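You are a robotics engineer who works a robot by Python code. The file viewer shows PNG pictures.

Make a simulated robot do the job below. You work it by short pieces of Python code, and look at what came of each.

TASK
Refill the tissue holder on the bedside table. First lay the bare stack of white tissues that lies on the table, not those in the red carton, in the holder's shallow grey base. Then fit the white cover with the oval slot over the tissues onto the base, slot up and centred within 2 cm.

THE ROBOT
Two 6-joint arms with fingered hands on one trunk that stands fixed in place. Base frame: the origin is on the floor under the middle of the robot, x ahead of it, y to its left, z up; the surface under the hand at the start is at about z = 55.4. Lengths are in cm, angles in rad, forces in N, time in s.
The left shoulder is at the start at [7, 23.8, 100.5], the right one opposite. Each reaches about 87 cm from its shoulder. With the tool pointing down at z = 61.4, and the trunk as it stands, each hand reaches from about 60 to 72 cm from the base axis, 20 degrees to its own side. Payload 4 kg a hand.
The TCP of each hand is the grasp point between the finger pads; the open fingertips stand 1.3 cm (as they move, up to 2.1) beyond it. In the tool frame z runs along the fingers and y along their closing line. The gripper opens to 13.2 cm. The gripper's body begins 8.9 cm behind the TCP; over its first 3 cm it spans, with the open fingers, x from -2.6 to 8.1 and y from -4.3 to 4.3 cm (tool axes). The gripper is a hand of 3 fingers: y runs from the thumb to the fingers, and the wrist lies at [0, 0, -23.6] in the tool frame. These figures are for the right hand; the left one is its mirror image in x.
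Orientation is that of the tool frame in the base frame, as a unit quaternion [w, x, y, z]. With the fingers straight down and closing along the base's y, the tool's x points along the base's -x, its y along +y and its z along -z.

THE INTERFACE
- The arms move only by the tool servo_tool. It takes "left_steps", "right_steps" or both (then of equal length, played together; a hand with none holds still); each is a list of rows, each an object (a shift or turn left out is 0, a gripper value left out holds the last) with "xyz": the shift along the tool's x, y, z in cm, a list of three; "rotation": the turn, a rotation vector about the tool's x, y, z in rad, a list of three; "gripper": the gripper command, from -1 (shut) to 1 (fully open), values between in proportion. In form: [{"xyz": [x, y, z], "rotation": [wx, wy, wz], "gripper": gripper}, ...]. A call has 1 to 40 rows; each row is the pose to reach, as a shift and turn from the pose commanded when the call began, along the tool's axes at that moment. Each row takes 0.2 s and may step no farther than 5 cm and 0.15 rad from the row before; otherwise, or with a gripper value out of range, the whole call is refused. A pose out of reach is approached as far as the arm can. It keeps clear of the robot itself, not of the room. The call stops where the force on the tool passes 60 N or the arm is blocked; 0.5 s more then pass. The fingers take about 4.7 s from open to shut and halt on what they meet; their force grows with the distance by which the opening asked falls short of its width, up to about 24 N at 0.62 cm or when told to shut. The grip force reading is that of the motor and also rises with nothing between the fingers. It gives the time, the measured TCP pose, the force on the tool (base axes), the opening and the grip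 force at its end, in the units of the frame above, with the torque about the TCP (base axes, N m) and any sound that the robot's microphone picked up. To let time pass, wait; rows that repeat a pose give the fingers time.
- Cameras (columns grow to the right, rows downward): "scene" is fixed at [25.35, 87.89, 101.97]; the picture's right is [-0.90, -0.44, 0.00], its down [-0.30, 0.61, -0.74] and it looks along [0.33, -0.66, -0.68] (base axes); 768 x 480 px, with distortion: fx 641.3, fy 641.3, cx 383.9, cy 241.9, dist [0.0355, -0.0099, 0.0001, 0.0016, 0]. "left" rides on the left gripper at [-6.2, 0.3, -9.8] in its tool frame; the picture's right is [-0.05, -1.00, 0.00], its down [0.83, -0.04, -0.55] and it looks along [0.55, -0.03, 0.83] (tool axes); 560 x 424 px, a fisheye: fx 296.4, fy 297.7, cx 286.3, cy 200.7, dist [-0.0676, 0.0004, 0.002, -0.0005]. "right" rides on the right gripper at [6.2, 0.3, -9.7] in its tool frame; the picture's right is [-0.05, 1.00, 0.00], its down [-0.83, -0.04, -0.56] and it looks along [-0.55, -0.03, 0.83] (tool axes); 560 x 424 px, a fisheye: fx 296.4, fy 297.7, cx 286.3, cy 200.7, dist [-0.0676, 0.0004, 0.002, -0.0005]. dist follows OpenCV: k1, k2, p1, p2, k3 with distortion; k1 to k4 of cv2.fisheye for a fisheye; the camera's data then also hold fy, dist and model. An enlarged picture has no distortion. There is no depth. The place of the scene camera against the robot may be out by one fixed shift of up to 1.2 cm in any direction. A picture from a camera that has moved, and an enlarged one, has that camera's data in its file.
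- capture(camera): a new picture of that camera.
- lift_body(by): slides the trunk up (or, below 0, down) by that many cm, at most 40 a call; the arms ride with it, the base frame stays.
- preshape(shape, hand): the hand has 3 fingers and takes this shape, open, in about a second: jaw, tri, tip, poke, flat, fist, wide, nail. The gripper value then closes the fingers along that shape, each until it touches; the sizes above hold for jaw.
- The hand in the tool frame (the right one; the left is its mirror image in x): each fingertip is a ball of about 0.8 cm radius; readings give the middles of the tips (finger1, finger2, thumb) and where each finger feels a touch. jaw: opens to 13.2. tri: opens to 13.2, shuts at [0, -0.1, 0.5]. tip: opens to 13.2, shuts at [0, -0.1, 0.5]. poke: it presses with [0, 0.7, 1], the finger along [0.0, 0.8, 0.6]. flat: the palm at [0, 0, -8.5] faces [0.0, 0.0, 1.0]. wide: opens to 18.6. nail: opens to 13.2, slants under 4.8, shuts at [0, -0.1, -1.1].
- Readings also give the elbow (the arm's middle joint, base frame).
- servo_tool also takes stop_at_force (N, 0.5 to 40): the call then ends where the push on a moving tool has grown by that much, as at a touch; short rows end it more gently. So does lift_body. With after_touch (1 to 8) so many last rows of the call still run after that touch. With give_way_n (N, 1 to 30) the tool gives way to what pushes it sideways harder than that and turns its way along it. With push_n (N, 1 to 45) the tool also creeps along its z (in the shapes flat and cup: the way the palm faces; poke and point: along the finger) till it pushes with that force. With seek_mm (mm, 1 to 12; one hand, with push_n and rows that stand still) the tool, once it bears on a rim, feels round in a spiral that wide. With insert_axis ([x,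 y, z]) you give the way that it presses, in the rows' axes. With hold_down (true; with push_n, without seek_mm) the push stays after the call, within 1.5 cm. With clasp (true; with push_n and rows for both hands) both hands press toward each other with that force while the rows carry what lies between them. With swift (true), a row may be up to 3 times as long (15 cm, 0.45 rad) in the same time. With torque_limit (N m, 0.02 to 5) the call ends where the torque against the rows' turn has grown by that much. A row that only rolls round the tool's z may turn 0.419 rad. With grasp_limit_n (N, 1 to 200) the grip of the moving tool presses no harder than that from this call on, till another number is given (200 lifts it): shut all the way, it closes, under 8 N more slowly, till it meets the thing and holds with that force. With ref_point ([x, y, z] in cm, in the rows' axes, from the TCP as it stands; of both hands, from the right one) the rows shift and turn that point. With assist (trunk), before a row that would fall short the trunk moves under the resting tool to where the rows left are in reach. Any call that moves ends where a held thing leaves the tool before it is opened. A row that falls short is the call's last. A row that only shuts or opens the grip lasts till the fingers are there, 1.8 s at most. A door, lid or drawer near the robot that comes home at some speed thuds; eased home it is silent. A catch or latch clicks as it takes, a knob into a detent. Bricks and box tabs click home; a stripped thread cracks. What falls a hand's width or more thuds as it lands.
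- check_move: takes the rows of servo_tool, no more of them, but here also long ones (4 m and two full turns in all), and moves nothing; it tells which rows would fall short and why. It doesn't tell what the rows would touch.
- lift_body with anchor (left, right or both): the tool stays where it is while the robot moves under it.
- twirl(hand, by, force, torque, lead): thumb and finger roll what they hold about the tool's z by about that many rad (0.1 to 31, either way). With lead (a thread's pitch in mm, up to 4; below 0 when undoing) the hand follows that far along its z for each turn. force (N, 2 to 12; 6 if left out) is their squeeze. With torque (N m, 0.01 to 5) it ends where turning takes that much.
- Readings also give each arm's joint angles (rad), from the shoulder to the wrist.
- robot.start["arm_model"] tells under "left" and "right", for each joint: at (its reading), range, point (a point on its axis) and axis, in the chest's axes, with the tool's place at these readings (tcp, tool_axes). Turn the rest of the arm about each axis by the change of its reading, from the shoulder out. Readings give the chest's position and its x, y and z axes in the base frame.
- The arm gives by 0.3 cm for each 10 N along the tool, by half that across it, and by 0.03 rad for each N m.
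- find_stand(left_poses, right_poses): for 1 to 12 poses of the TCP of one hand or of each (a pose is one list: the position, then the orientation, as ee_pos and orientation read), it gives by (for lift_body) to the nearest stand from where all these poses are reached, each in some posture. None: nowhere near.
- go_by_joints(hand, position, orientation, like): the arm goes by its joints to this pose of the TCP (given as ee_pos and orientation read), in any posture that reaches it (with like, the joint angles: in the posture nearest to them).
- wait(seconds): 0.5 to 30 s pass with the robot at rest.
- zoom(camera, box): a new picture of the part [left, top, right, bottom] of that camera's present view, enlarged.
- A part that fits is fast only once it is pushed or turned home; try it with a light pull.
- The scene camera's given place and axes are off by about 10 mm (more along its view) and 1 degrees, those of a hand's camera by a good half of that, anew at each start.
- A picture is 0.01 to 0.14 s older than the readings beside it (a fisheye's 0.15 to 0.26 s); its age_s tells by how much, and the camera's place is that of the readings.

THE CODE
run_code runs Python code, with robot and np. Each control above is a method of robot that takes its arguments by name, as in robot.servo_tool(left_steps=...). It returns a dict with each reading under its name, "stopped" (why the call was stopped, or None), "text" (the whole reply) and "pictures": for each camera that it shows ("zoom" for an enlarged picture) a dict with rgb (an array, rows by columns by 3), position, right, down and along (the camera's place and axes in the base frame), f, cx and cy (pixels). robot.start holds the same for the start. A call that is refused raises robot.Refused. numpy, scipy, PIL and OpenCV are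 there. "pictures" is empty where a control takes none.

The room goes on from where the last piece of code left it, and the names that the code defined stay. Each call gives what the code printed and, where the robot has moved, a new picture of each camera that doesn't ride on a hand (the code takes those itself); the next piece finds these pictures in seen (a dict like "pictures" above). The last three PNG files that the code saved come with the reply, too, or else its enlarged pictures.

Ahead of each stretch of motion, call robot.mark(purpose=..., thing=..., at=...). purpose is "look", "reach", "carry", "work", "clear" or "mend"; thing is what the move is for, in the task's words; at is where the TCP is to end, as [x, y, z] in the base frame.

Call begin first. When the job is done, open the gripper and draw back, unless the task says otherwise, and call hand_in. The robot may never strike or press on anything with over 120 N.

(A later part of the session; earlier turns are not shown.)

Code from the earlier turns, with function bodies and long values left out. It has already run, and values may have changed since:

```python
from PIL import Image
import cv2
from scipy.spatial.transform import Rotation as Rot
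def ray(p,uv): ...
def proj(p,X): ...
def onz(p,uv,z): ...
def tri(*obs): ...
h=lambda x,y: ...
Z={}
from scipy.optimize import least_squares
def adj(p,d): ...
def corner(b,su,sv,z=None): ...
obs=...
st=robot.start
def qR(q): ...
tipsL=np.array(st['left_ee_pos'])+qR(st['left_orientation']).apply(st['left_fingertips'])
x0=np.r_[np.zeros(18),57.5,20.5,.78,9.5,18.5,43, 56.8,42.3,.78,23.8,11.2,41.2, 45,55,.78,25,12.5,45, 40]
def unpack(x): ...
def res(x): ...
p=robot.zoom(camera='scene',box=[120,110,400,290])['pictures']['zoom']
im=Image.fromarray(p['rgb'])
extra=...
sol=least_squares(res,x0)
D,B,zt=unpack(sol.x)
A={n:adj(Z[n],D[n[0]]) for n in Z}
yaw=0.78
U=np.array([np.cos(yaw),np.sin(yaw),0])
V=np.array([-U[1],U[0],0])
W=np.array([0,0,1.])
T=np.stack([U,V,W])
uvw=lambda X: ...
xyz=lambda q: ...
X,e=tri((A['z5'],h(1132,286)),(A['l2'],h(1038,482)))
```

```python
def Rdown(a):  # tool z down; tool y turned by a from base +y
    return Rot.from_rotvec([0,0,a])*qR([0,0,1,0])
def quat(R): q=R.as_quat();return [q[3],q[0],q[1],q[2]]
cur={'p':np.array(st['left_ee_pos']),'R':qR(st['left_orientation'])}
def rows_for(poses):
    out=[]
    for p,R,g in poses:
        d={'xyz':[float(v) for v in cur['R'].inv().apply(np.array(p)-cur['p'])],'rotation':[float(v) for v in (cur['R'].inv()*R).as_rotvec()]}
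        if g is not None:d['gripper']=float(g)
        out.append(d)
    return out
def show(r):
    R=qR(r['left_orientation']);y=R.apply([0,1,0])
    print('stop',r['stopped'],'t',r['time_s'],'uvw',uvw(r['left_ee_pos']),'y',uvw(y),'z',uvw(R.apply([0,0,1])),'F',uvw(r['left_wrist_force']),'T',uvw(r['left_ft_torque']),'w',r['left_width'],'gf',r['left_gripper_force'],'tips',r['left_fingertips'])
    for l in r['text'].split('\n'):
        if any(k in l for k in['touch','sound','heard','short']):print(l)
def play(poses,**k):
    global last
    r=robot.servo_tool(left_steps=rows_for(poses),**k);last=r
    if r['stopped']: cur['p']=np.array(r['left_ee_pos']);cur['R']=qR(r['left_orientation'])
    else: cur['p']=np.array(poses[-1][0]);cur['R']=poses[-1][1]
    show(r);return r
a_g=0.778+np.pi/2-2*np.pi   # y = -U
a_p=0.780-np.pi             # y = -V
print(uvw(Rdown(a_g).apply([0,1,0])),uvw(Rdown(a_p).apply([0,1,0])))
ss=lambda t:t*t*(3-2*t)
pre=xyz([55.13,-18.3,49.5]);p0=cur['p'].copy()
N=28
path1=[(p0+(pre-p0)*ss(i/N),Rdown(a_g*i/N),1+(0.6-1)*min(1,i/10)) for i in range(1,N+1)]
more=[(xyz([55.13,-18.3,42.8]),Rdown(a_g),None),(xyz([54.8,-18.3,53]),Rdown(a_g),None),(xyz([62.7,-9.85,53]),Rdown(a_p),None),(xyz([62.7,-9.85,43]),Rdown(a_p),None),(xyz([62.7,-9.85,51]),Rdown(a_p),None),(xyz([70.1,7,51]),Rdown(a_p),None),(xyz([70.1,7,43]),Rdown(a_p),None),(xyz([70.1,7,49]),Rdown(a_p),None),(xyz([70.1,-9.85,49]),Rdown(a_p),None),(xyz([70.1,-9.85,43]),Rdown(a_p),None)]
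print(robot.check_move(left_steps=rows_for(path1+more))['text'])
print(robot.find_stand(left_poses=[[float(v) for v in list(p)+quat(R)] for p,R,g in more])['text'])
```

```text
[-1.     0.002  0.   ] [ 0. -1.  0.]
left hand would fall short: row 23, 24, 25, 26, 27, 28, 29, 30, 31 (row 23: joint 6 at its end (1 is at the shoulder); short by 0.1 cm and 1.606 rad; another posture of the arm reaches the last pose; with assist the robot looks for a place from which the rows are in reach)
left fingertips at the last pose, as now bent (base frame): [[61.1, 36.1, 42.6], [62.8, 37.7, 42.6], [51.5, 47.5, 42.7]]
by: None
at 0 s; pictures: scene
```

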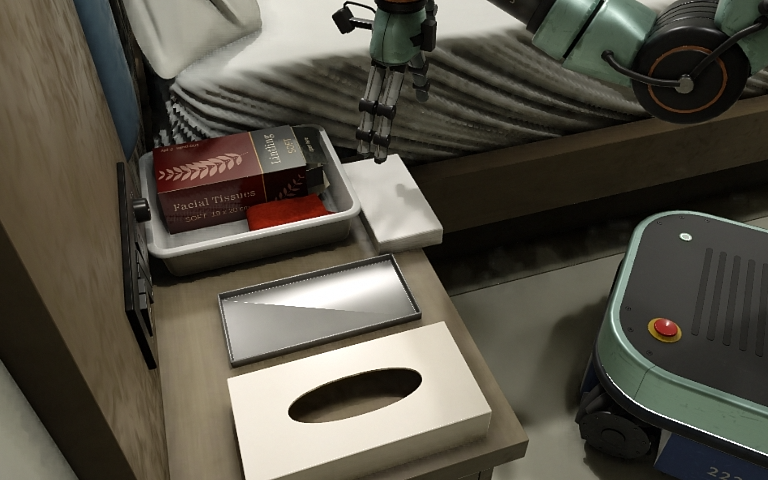

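```python
AM=st['arm_model']['left'];CP=np.array(st['chest position']);CA=np.array(st['chest axes'])
def fk(q,dz=0):
    R=np.eye(3);t=np.zeros(3);pts=[]
    for i in range(7):
        a=np.array(AM['axis'][i]);pt=np.array(AM['point'][i]);pts.append(R@pt+t)
        Ri=Rot.from_rotvec(a*(q[i]-AM['at'][i])).as_matrix()
        t=t+R@(pt-Ri@pt);R=R@Ri
    return CP+[0,0,dz]+CA.T@(R@AM['tcp']+t),Rot.from_matrix(CA.T@R@np.array(AM['tool_axes']).T),[CP+[0,0,dz]+CA.T@p for p in pts]
def ik(p,R,q0,dz=0):
    def f(q):
        a,b,_=fk(q,dz);return np.r_[a-p,20*(b*R.inv()).as_rotvec(),q[2]]
    s=least_squares(f,q0);return s.x,np.abs(s.fun).max()
q=np.array(AM['at'])
for i,(p,R,g) in enumerate(path1+more):
    q,e=ik(p,R,q)
    if i>=26:print(uvw(p),q,round(e,3),robot.find_stand(left_poses=[[float(v) for v in list(p)+quat(R)]])['text'])
def rows_for(poses):
    out=[];prev=np.zeros(3)
    for p,R,g in poses:
        rv=(cur['R'].inv()*R).as_rotvec();n=np.linalg.norm(rv)
        if n>1e-6:
            alt=rv*(1-2*np.pi/n)
            if np.linalg.norm(alt-prev)<np.linalg.norm(rv-prev):rv=alt
        prev=rv
        d={'xyz':[float(v) for v in cur['R'].inv().apply(np.array(p)-cur['p'])],'rotation':[float(v) for v in rv]}
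        if g is not None:d['gripper']=float(g)
        out.append(d)
    return out
print(robot.check_move(left_steps=rows_for(path1+more))['text'])
```

```text
[ 55.131 -18.311  49.531] [ 0.34   0.047 -0.     1.384  0.045 -1.724 -2.232] 0.0 by: -10.0
[ 55.13 -18.3   49.5 ] [ 0.34   0.047 -0.     1.383  0.045 -1.723 -2.373] 0.0 by: -10.0
[ 55.13 -18.3   42.8 ] [ 0.352  0.041  0.     1.155  0.038 -1.506 -2.38 ] 0.0 by: -10.0
[ 54.8 -18.3  53. ] [ 0.345  0.045  0.     1.488  0.044 -1.832 -2.368] 0.0 by: 0.0
[62.7  -9.85 53.  ] [ 0.35   0.339  0.     1.413  0.324 -1.772 -0.845] 0.0 by: 0.0
[62.7  -9.85 43.  ] [ 0.365  0.272  0.     1.088  0.256 -1.469 -0.917] 0.0 by: -10.0
[62.7  -9.85 51.  ] [ 0.345  0.325  0.     1.36   0.309 -1.715 -0.859] 0.0 by: -10.0
[70.1  7.  51. ] [ 0.205  0.745  0.     1.247  0.727 -1.534 -1.009] 0.0 by: -10.0
[70.1  7.  43. ] [ 0.286  0.614 -0.     0.949  0.604 -1.342 -1.143] 0.0 by: -20.0
[70.1  7.  49. ] [ 0.217  0.711 -0.     1.185  0.694 -1.492 -1.04 ] 0.0 by: -20.0
[70.1  -9.85 49.  ] [ 0.597  0.347 -0.     0.888  0.286 -1.516 -1.008] 0.0 by: -10.0
[70.1  -9.85 43.  ] [ 0.705  0.308 -0.     0.518  0.245 -1.256 -1.072] 0.0 by: -20.0
every row is in reach
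left fingertips at the last pose, as now bent (base frame): [[61.1, 36.1, 42.6], [62.8, 37.7, 42.6], [51.5, 47.5, 42.7]]
at 0 s; pictures: scene
```

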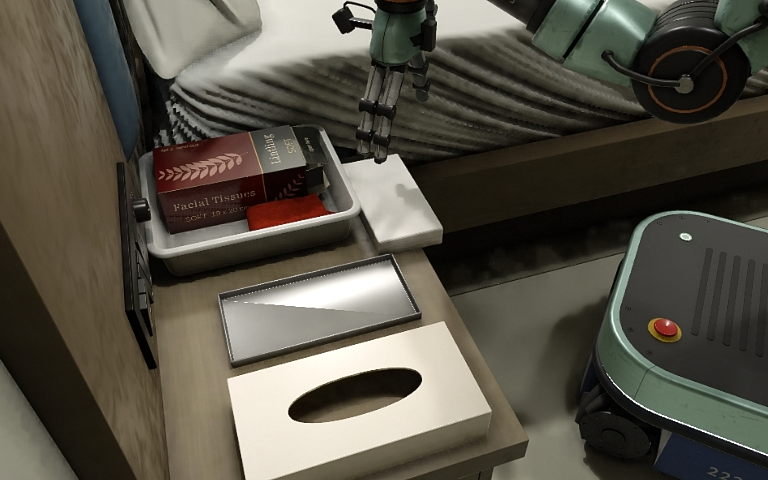

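```python
fl=lambda a:[float(v) for v in a]
robot.mark(purpose='reach',thing='stack of white tissues',at=fl(xyz([55.13,-18.3,42.9])))
r=play(path1);print(r['text'])
def zm(n,c,b,k=2):
    p=robot.zoom(camera=c,box=b)['pictures']['zoom'];Z[n]=p
    im=Image.fromarray(p['rgb']);im.resize((im.width*k,im.height*k),Image.LANCZOS).save(n+'.png');return p
def cap(n,c):
    p=robot.capture(camera=c)['pictures'][c];Z[n]=p
    im=Image.fromarray(p['rgb']);im.resize((im.width*2,im.height*2),Image.LANCZOS).save(n+'.png');return p
def tips(r): return np.array(r['left_ee_pos'])+qR(r['left_orientation']).apply(r['left_fingertips'])
r_pre=r
cap('l3','left');zm('l4','left',[70,0,500,424]);zm('z6','scene',[310,130,490,270])
for n in['l3','l4','z6']:
    p=adj(Z[n],D[n[0]]);print(n,proj(p,[corner(B['s'],a,b) for a,b in[(1,1),(-1,1),(-1,-1),(1,-1)]]).round(1)*2,proj(p,tips(r)).round(1)*2)
```

```text
stop None t 6.2 uvw [ 55.049 -18.321  49.62 ] y [-1. -0.  0.] z [ 0.  0. -1.] F [-0.003  0.566 -0.1  ] T [-0.007  0.007  0.   ] w 10.35 gf 0.0 tips [[-1.2, 6.15, 0.51], [1.17, 6.11, 0.53], [0.01, -6.15, 0.37]]
time_s: 6.2
left_ee_pos: [52.02, 25.69, 49.62]
left_orientation: [0.0, 0.923, -0.385, 0.0]
left_wrist_force: [-0.4, 0.4, -0.1]
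left_ft_torque: [-0.01, 0.0, 0.0]
left_width: 10.35
left_gripper_force: 0.0
left_shape: jaw
left_fingertips: [[-1.2, 6.15, 0.51], [1.17, 6.11, 0.53], [0.01, -6.15, 0.37]]
left_joint angles: [0.33, 0.045, 0.0, 1.405, 0.042, -1.731, -2.372]
left_elbow: [20.35, 24.92, 71.34]
right_ee_pos: [62.69, 1.65, 58.07]
right_orientation: [-0.002, 0.0, 1.0, -0.001]
right_wrist_force: [-1.3, -0.1, 0.2]
right_ft_torque: [-0.02, 0.0, 0.02]
right_width: 13.19
right_gripper_force: 0.1
right_shape: jaw
right_fingertips: [[1.14, 7.4, 0.52], [-1.14, 7.43, 0.54], [0.01, -7.49, 0.45]]
right_joint angles: [1.189, -0.408, 0.0, 0.108, -0.155, -1.328, -1.152]
right_elbow: [35.68, -11.27, 92.43]
left joints allow a turn about the tool's z of: [0.524, -5.236]
trunk travel left (down, up): [-45.1, 48.9]
chest position: [0.27, 0.1, 100.41]
chest axes: [[1.0, 0.0, -0.0031], [0.0, 1.0, -0.0008], [0.0031, 0.0008, 1.0]]
l3 [[749.4 235.4]
 [436.8 217.4]
 [469.8 616.8]
 [660.8 622.6]] [[309.2 341. ]
 [329.2 430.6]
 [857.8 414.2]]
l4 [[643.2 481.4]
 [496.  473.8]
 [511.2 660.8]
 [601.2 663.4]] [[432.8 530.6]
 [444.4 573.4]
 [698.6 565.8]]
z6 [[ 626.2  771.2]
 [1063.8  671.2]
 [ 748.4  160.4]
 [ 361.8  235.8]] [[1144.2  386.8]
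 [1094.2  318.6]
 [ 519.   472.4]]
at 6 s; pictures: scene, l3.png, l4.png, z6.png
```

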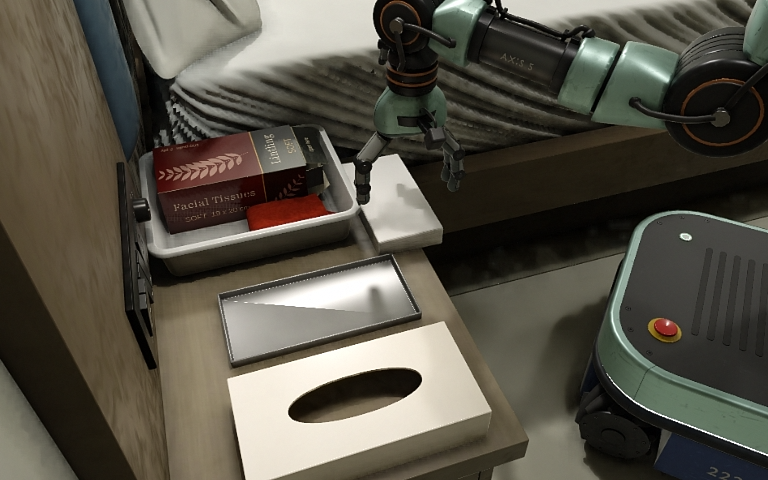

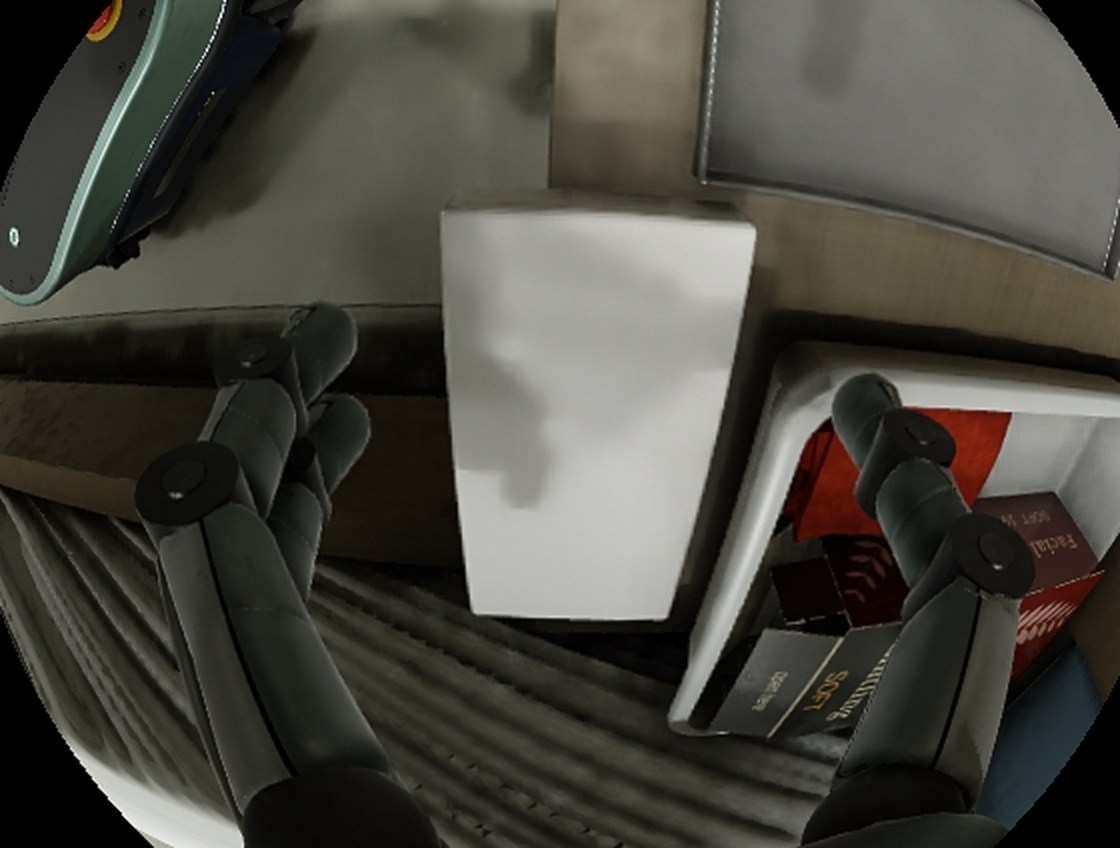

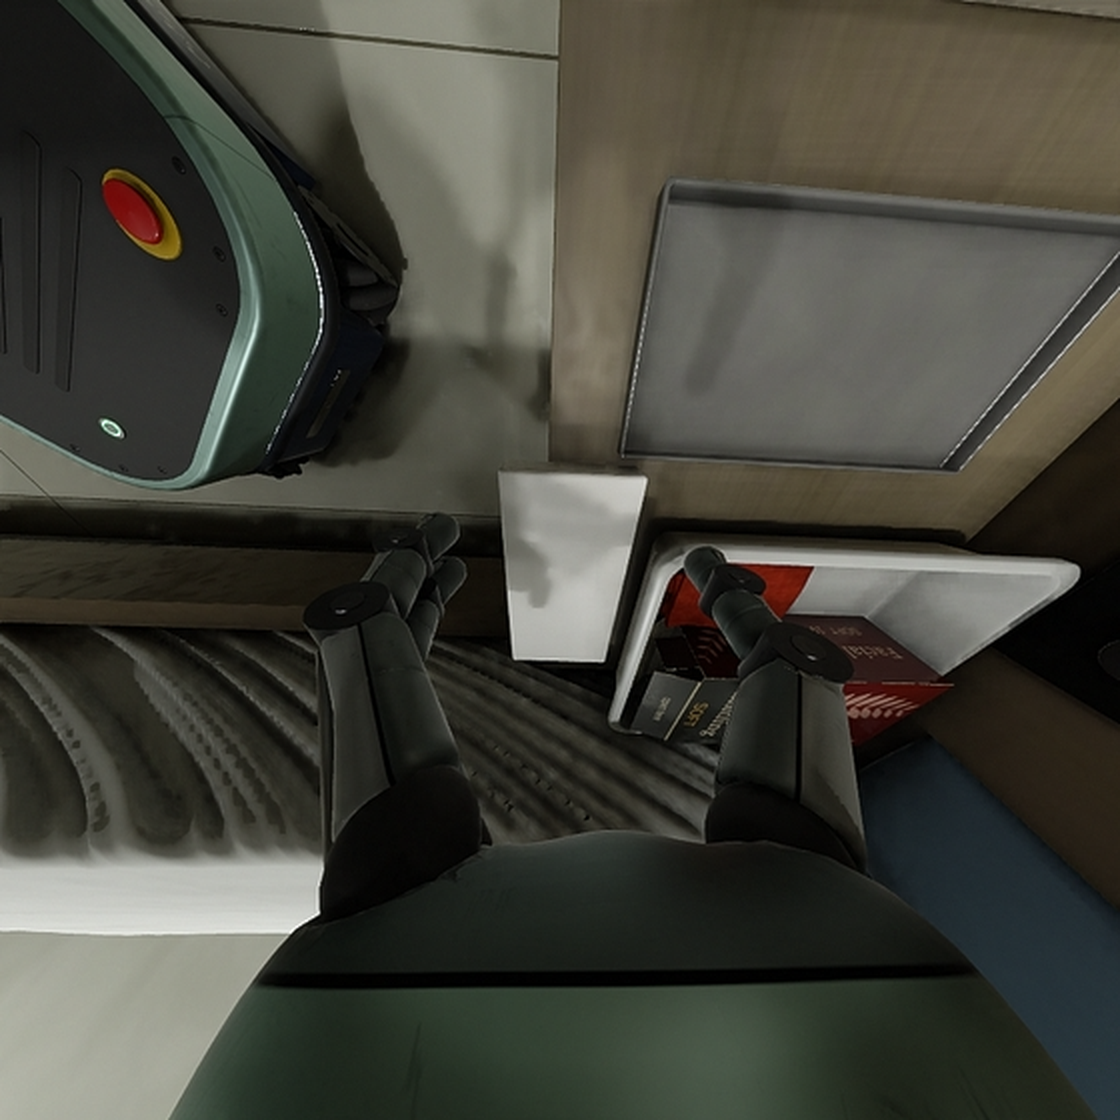

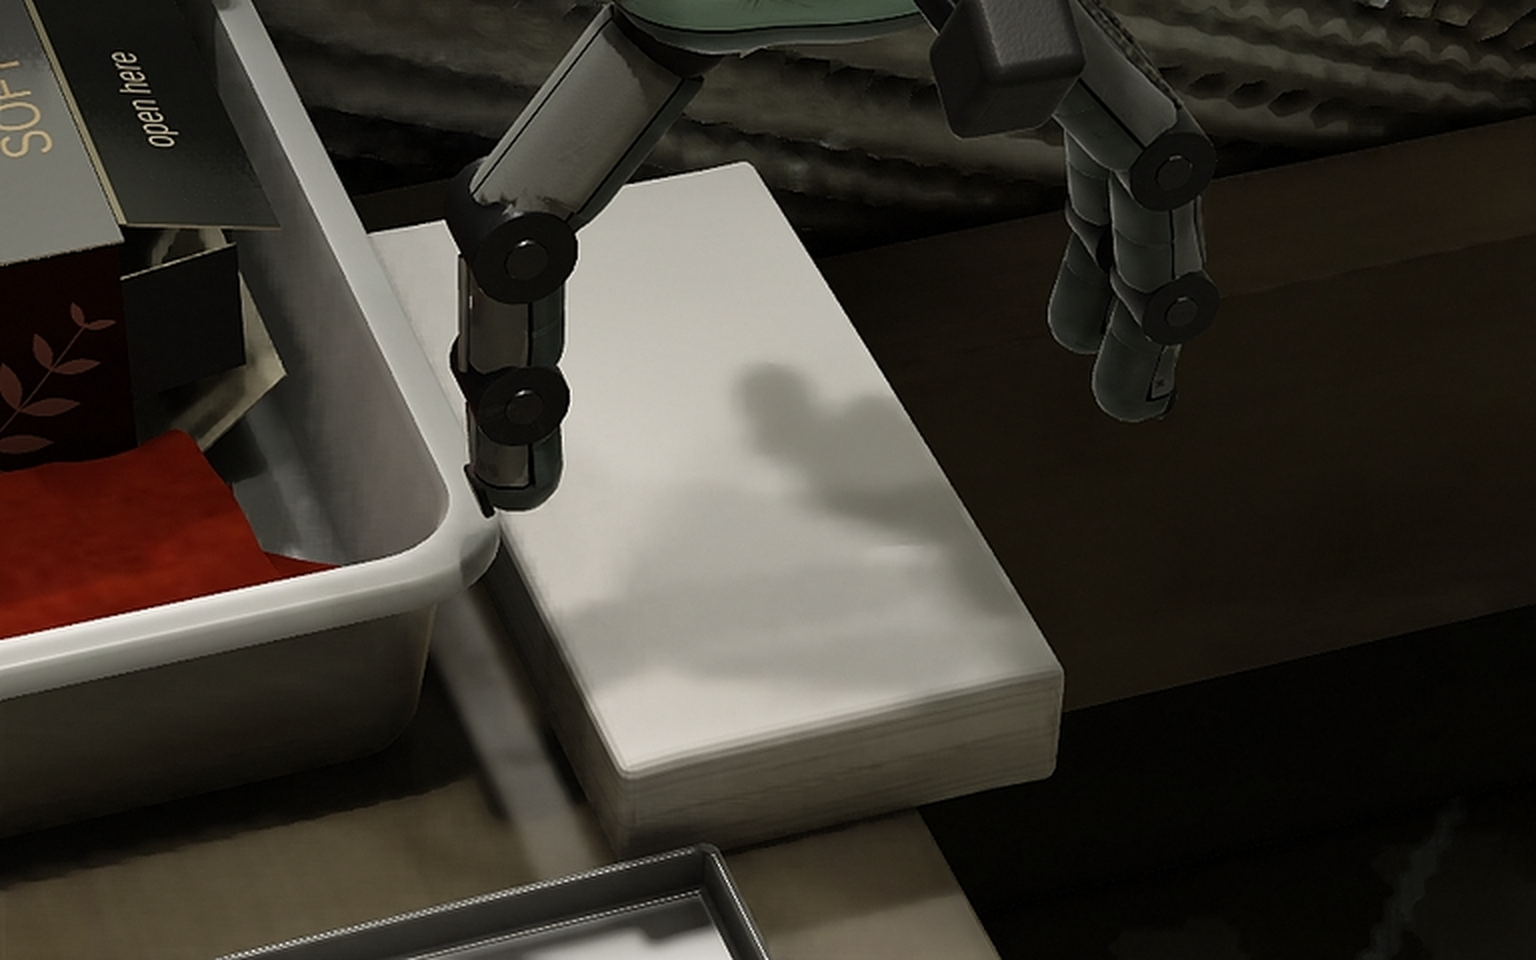

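```python
obs+=[('l3','s',1,1,1,h(757,225)),('l3','s',-1,1,1,h(441,209)),('l3','s',-1,-1,1,h(472,616)),('l3','s',1,-1,1,h(667,621)),('l3','b',-1,-1,1,h(698,184)),('l3','b',1,-1,1,h(1114,281)),
('l4','b',-1,-1,1,h(619,457)),('l4','b',-1,1,1,h(665,177)),('l4','b',1,-1,1,h(961,471))]
t2=tips(r_pre)
extra+=[('z6',t2[0],h(1134,382),2.5),('z6',t2[1],h(1087,314),2.5),('z6',t2[2],h(520,470),2.5),('l3',t2[0],h(320,340),2),('l3',t2[1],h(336,428),2),('l3',t2[2],h(866,409),2)]
sol=least_squares(res,sol.x);D,B,zt=unpack(sol.x);print(D,B,zt,sol.fun.round(1));print(np.sqrt(np.diag(np.linalg.inv(sol.jac.T@sol.jac)))[18:])
A={n:adj(Z[n],D[n[0]]) for n in Z}
for o in B: print(o,[uvw(corner(B[o],a,b)).round(2) for a,b in[(-1,-1),(-1,1),(1,1),(1,-1)]])
def ortho(p,z,u0,u1,v0,v1,s=50):
    uu,vv=np.meshgrid(np.arange(u0,u1,1/s),np.arange(v1,v0,-1/s))
    X=np.stack([uu,vv,np.full_like(uu,z)],-1).reshape(-1,3)@T
    m=proj(p,X).reshape(*uu.shape,2).astype(np.float32)
    im=cv2.remap(np.ascontiguousarray(p['rgb']),m[...,0],m[...,1],cv2.INTER_CUBIC)
    for u in range(int(np.ceil(u0)),int(u1)+1):
        for v in range(int(np.ceil(v0)),int(v1)+1): cv2.circle(im,(int((u-u0)*s),int((v1-v)*s)),2,(0,255,0) if u%5 or v%5 else (255,0,255),-1)
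    return im
ims=[ortho(A[n],45.7,58,67,-24,-15) for n in['l1','l3','z5']]
Image.fromarray(np.hstack(ims)).save('o.png')
```

```text
{'z': array([-0.179,  0.09 ,  0.24 , -0.001,  0.009,  0.005]), 'l': array([-0.705, -0.24 , -0.487,  0.   ,  0.002,  0.003]), 'r': array([-0.38 , -0.278, -0.564,  0.007, -0.004, -0.004])} {'s': array([57.176, 20.59 ,  0.777,  9.322, 18.957, 42.916]), 'b': array([56.646, 42.466,  0.781, 23.721, 11.309, 41.197]), 'c': array([44.749, 54.569,  0.777, 24.838, 12.475, 45.014])} 40.00007639567502 [ 1.1 -0.3 -0.2  0.1  0.2 -0.3 -1.   1.   0.1  0.1 -0.1 -0.1  0.3  0.6
 -0.6 -1.  -0.2  1.  -0.1 -1.   0.2  0.6  0.  -0.7 -0.4  0.4 -0.6  0.9
  0.2 -0.2 -1.   1.6 -0.1 -1.   1.7 -0.9  0.9  0.   1.4  1.2 -0.4  0.1
 -0.3 -0.4 -0.   0.1 -0.5  1.6 -0.2  0.1 -0.   1.  -0.4 -0.3 -0.6  0.
  0.3 -1.  -0.6 -0.1  0.4  0.5  1.1  0.4 -0.6  0.8 -0.  -0.4  0.4 -0.7
 -0.6 -0.5  0.2 -0.6  0.8  1.3  0.3 -0.3  0.4  0.  -0.7  1.2 -0.4  0.
  0.4 -0.5 -0.2 -1.2  1.  -1.4  0.9 -0.8  0.2 -0.6  1.   0.1  0.5  0.1
 -0.2 -0.6 -1.3 -0.8 -0.4 -0.1 -0.5  0.2 -0.3  0.1  0.2 -0.   0.7  0.5
 -2.  -0.7 -1.   0.   0.3  0.4 -1.1 -0.8 -1.1  1.  -0.6 -0.6]
[0.038 0.037 0.004 0.054 0.082 0.087 0.072 0.086 0.004 0.114 0.07  0.088
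 0.12  0.142 0.004 0.14  0.091 0.094 0.098]
s [array([ 50.44, -35.04,  42.92]), array([ 50.49, -16.08,  42.92]), array([ 59.82, -16.11,  42.92]), array([ 59.76, -35.06,  42.92])]
b [array([ 58.28, -15.31,  41.2 ]), array([58.27, -4.  , 41.2 ]), array([81.99, -3.99, 41.2 ]), array([ 82. , -15.3,  41.2])]
c [array([57.75,  1.12, 45.01]), array([57.79, 13.6 , 45.01]), array([82.63, 13.52, 45.01]), array([82.59,  1.05, 45.01])]
at 6 s; pictures: o.png
```

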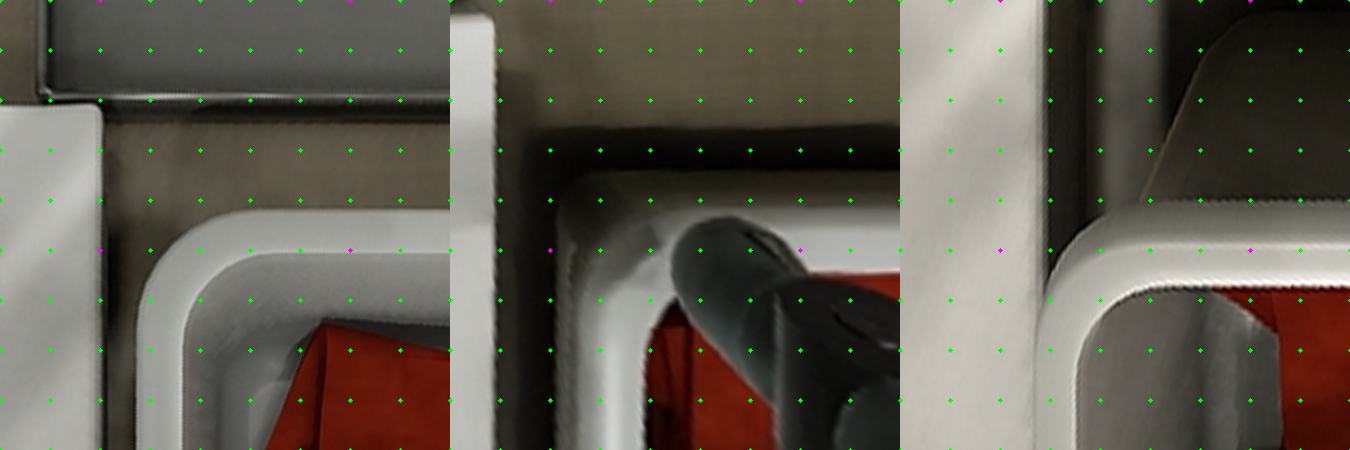

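```python
def line(p1,R1,n,g=None,p0=None,R0=None,ease=True):
    p0=cur['p'] if p0 is None else p0;R0=cur['R'] if R0 is None else R0
    rv=(R0.inv()*R1).as_rotvec()
    return [(p0+(p1-p0)*t,R0*Rot.from_rotvec(rv*t),g) for t in [(ss(i/n) if ease else i/n) for i in range(1,n+1)]]
g1=xyz([55.17,-18.1,47.5]);g2=xyz([55.2,-18.1,42.33])
robot.mark(purpose='reach',thing='stack of white tissues',at=fl(g2))
r=play(line(g1,Rdown(a_g),4,ease=False)+line(g2,Rdown(a_g),11,p0=g1,ease=False),stop_at_force=4)
if not r['stopped']:
    r=play([(g2,Rdown(a_g),-1)]*2,grasp_limit_n=14)
r_g=r
cap('l5','left');zm('z7','scene',[310,150,490,290]);
```

```text
stop None t 10.4 uvw [ 55.111 -18.102  42.39 ] y [-1.     0.002  0.001] z [-0.001  0.002 -1.   ] F [-0.068 -0.495 -0.2  ] T [-0.021 -0.007 -0.01 ] w 10.35 gf 0.0 tips [[-1.2, 6.15, 0.51], [1.17, 6.11, 0.53], [0.01, -6.15, 0.37]]
stop None t 13.5 uvw [ 55.013 -18.173  42.77 ] y [-1.     0.002 -0.003] z [ 0.003 -0.001 -1.   ] F [-0.858  1.692  3.2  ] T [ 0.014 -0.042 -0.03 ] w 7.2 gf 14.1 tips [[-1.22, 4.16, 0.51], [1.19, 4.31, 0.44], [0.07, -4.84, 0.41]]
at 14 s; pictures: scene, l5.png, z7.png
```

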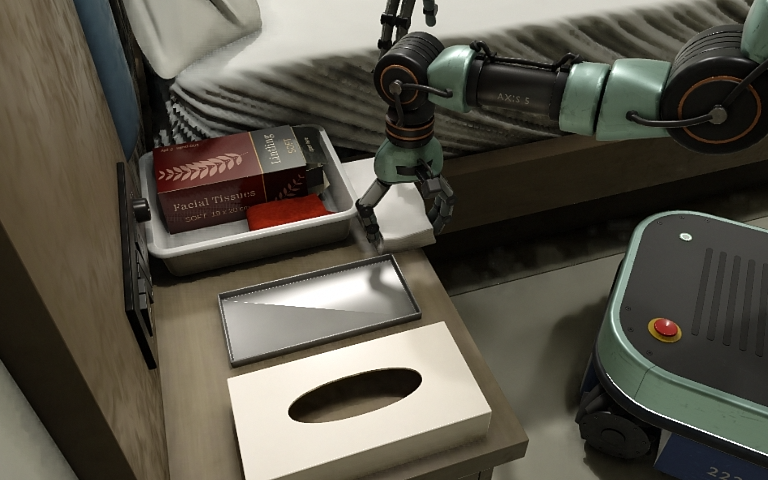

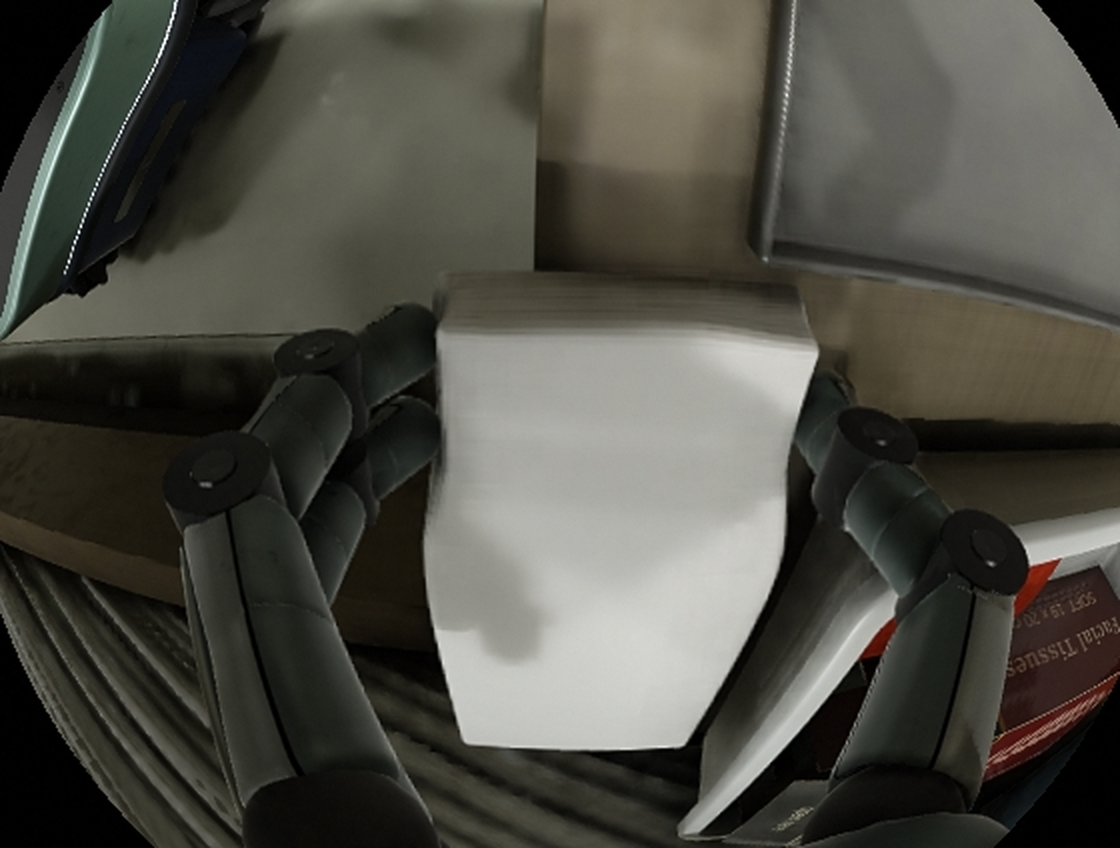

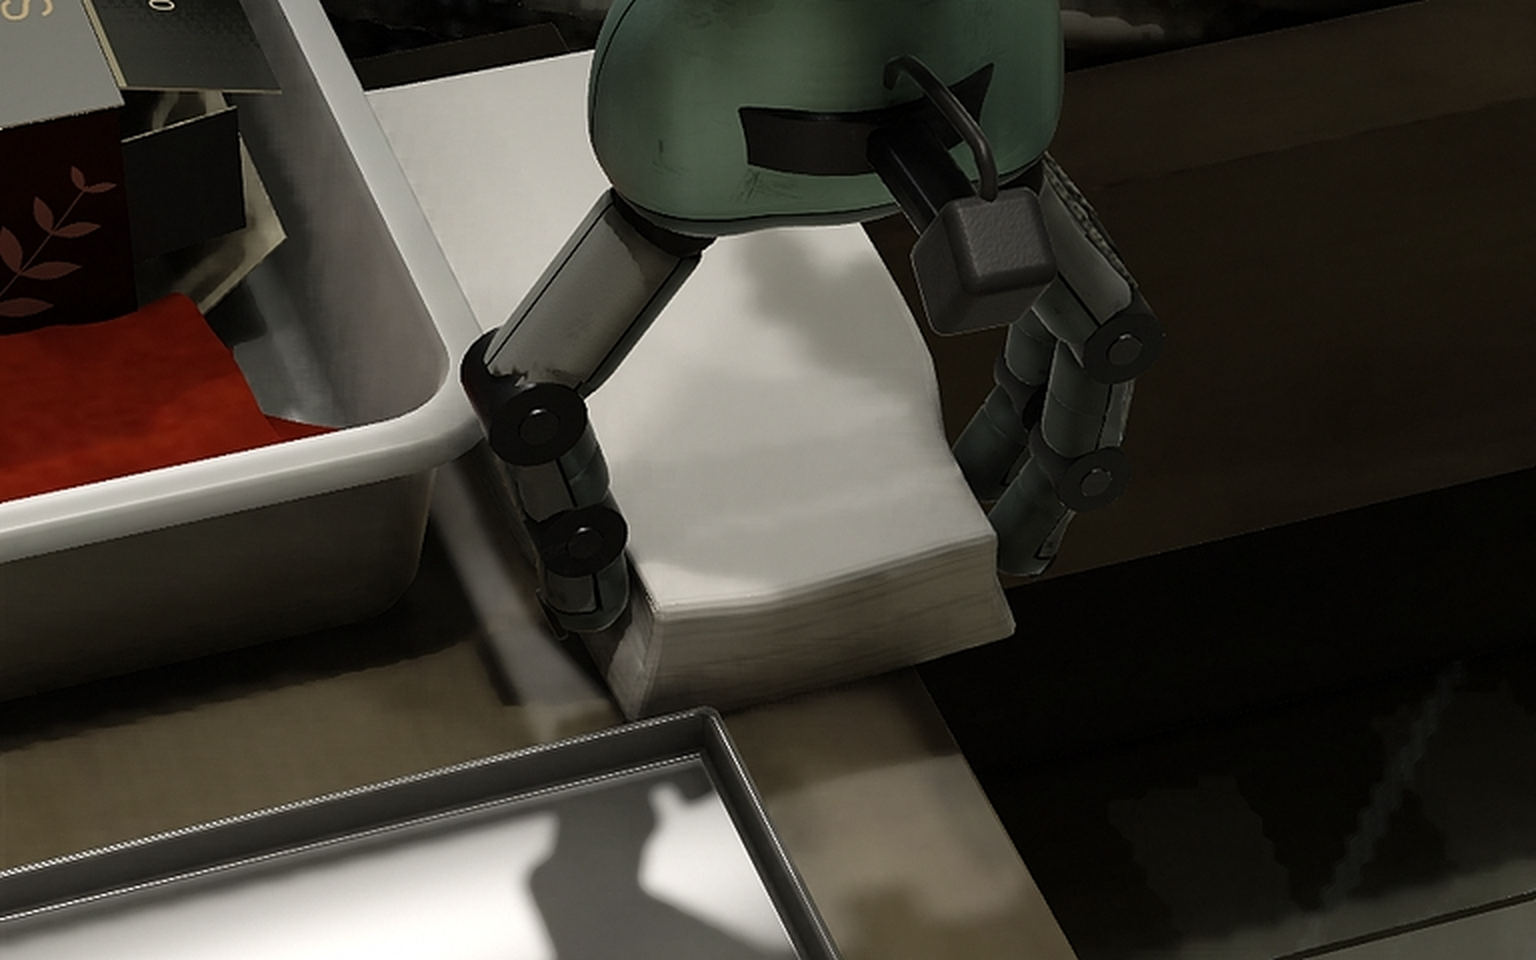

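```python
robot.mark(purpose='carry',thing='stack of white tissues',at=fl(xyz([62.7,-9.65,43.0])))
r=play(line(xyz([55.1,-18.1,45.5]),Rdown(a_g),7))
cap('l5','left');zm('z7','scene',[310,140,490,280]);zm('r2','right',[370,0,560,180]);
```

```text
stop stopped in row 7 (left hand): the held thing left the tool; the commanded pose is now the measured one t 15.3 uvw [ 54.992 -18.194  45.6  ] y [-1.     0.002  0.002] z [-0.002 -0.001 -1.   ] F [ 0.43  -0.988 -0.9  ] T [-0.028  0.014 -0.03 ] w 3.2 gf 0.1 tips [[-1.15, 1.97, 0.4], [1.12, 2.01, 0.39], [0.01, -2.13, 0.21]]
at 16 s; pictures: scene, l5.png, z7.png, r2.png
```

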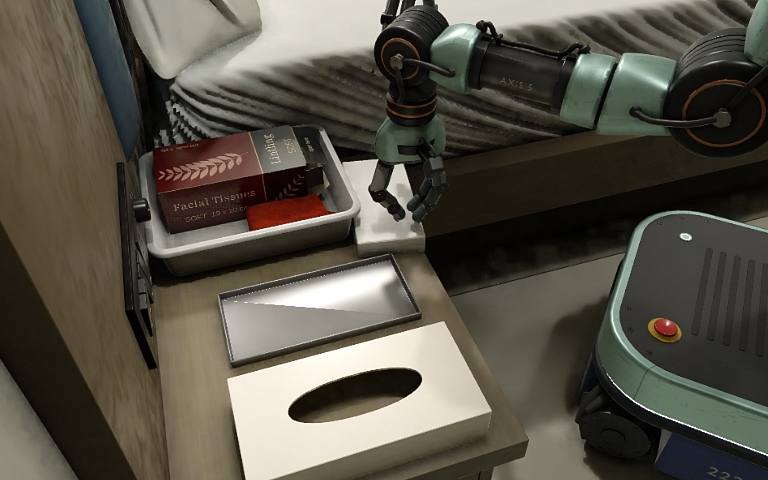

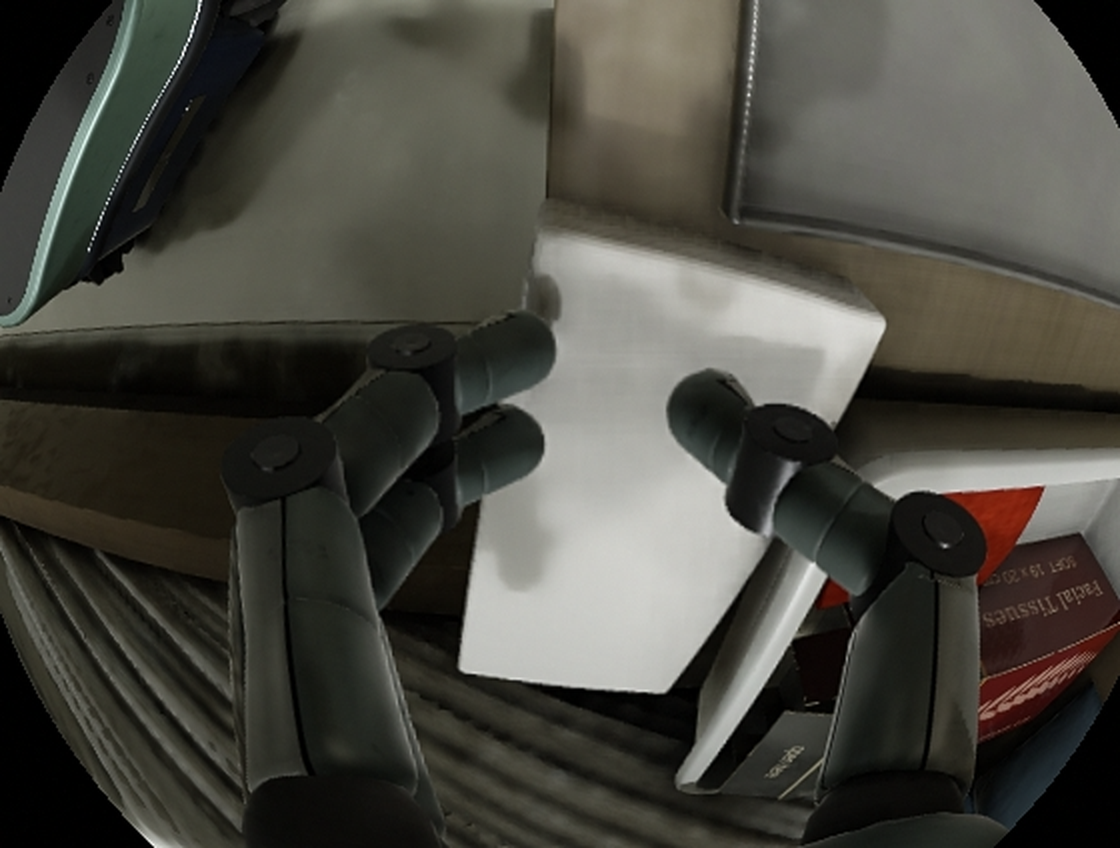

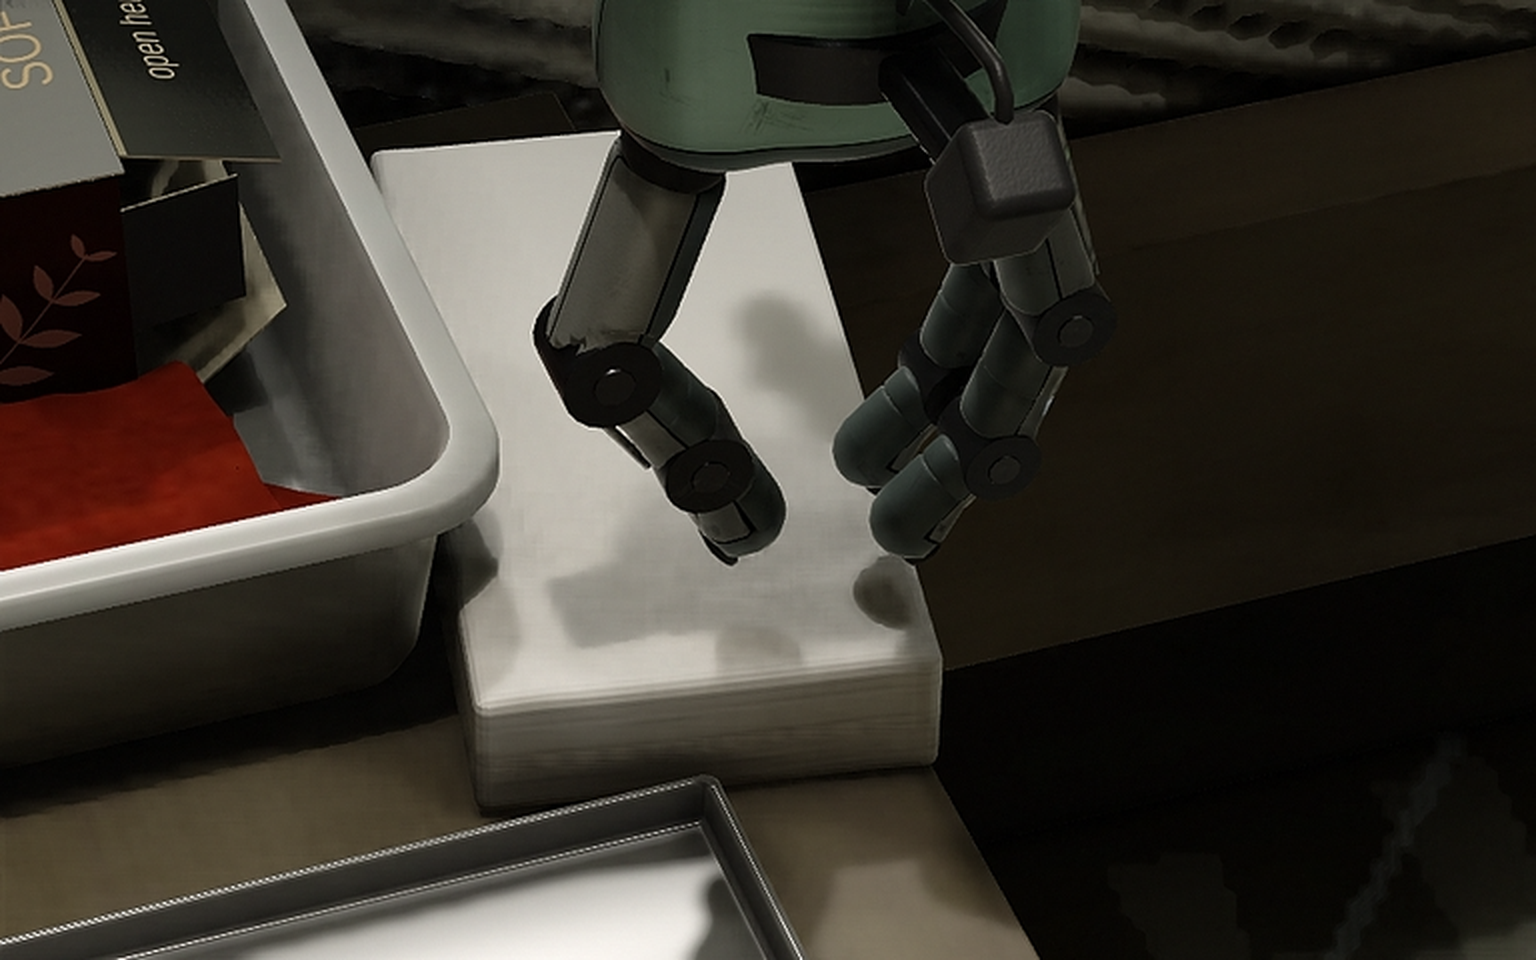

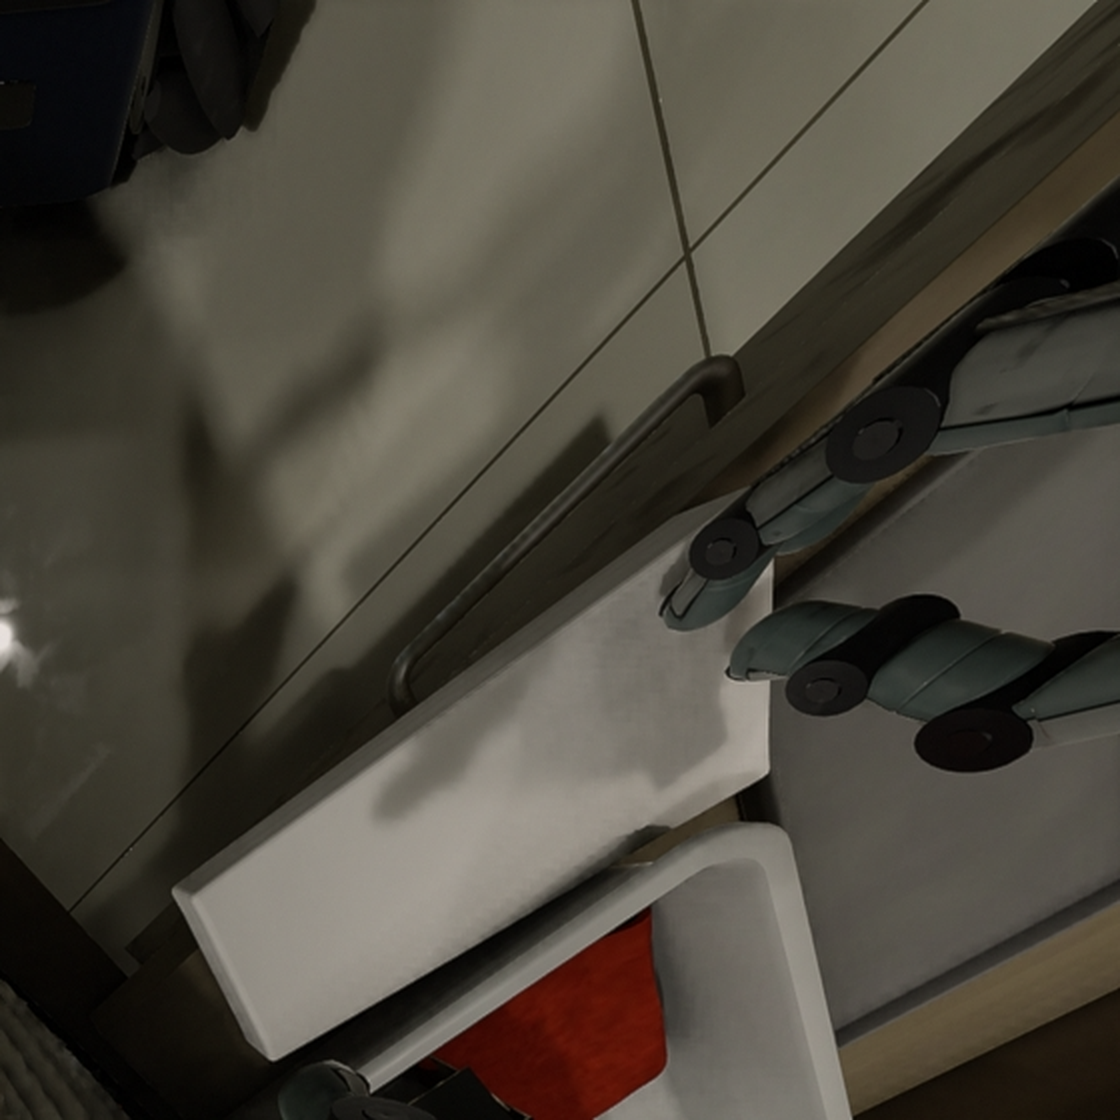

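```python
A={n:adj(Z[n],D[n[0]]) for n in Z}
for n,qs in {'l5':[(888,322),(538,229),(458,672),(667,695)],'z7':[(477,712),(943,653),(370,152)],'r2':[(770,772),(190,897),(273,1062)]}.items():
    print(n,[uvw(onz(A[n],h(*q),42.9)).round(2) for q in qs])
print('handle',[uvw(onz(A['r2'],h(*q),z)).round(1) for q in[(715,372),(403,675)] for z in (30,33)])
print(r_g['text'])
```

```text
l5 [array([ 62.66, -16.92,  42.9 ]), array([ 53.41, -15.32,  42.9 ]), array([ 50.13, -33.96,  42.9 ]), array([ 59.47, -35.7 ,  42.9 ])]
z7 [array([ 62.68, -16.81,  42.9 ]), array([ 53.35, -15.48,  42.9 ]), array([ 59.45, -35.6 ,  42.9 ])]
r2 [array([ 62.65, -16.74,  42.9 ]), array([ 50.16, -33.97,  42.9 ]), array([ 59.5 , -35.52,  42.9 ])]
handle [array([54.2, -4.8, 30. ]), array([53.1, -7.4, 33. ]), array([ 54.2, -18.1,  30. ]), array([ 53.1, -19.7,  33. ])]
time_s: 13.5
left_ee_pos: [51.89, 25.77, 42.77]
left_orientation: [-0.001, 0.922, -0.386, 0.001]
left_wrist_force: [-1.8, 0.6, 3.2]
left_mean force: [-0.24, 0.21, 1.13]
left_ft_torque: [0.04, -0.02, -0.03]
left_width: 7.2
left_gripper_force: 14.1
left_shape: jaw
left_fingertips: [[-1.22, 4.16, 0.51], [1.19, 4.31, 0.44], [0.07, -4.84, 0.41]]
left_joint angles: [0.339, 0.042, 0.0, 1.171, 0.038, -1.508, -2.381]
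left_elbow: [20.51, 25.22, 71.49]
right_ee_pos: [62.67, 1.65, 58.08]
right_orientation: [-0.001, 0.0, 1.0, -0.001]
right_wrist_force: [-0.4, -0.1, 0.8]
right_mean force: [0.05, -0.08, -0.03]
right_ft_torque: [0.0, 0.03, -0.01]
right_width: 13.19
right_gripper_force: 0.1
right_shape: jaw
right_fingertips: [[1.14, 7.4, 0.52], [-1.14, 7.43, 0.54], [0.01, -7.49, 0.45]]
right_joint angles: [1.189, -0.408, 0.0, 0.108, -0.155, -1.328, -1.152]
right_elbow: [35.68, -11.27, 92.43]
left joints allow a turn about the tool's z of: [0.524, -5.236]
trunk travel left (down, up): [-45.1, 48.9]
chest position: [0.24, 0.09, 100.41]
chest axes: [[1.0, 0.0, -0.0028], [0.0, 1.0, -0.0006], [0.0028, 0.0006, 1.0]]
at 16 s; pictures: none, as the robot has not moved
```

```python
Rg=Rdown(a_g);gw=lambda w:w/6.6-1
m1=xyz([57.65,-17.8,45.3]);m2=xyz([57.68,-17.8,41.7]);m3=xyz([55.45,-18.05,41.7])
robot.mark(purpose='mend',thing='stack of white tissues',at=fl(m3))
pp=line(m1,Rg,13);pp=[(p,R,gw(3.2+(10.85-3.2)*min(1,(i+1)/12))) for i,(p,R,g) in enumerate(pp)]
r=play(pp,grasp_limit_n=6)
cap('l5','left');zm('z7','scene',[310,150,490,290]);print(uvw(tips(r)))
```

```text
stop None t 19.7 uvw [ 57.726 -17.692  45.23 ] y [-1.     0.002  0.   ] z [ 0.  0. -1.] F [-0.07  -0.213 -0.2  ] T [ 0.007  0.007 -0.02 ] w 10.67 gf 0.1 tips [[-1.11, 6.24, 0.54], [1.13, 6.18, 0.64], [-0.11, -6.27, 0.44]]
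[[ 51.488 -16.568  44.69 ]
 [ 51.543 -18.808  44.59 ]
 [ 63.996 -17.595  44.79 ]]
at 20 s; pictures: scene, l5.png, z7.png
```

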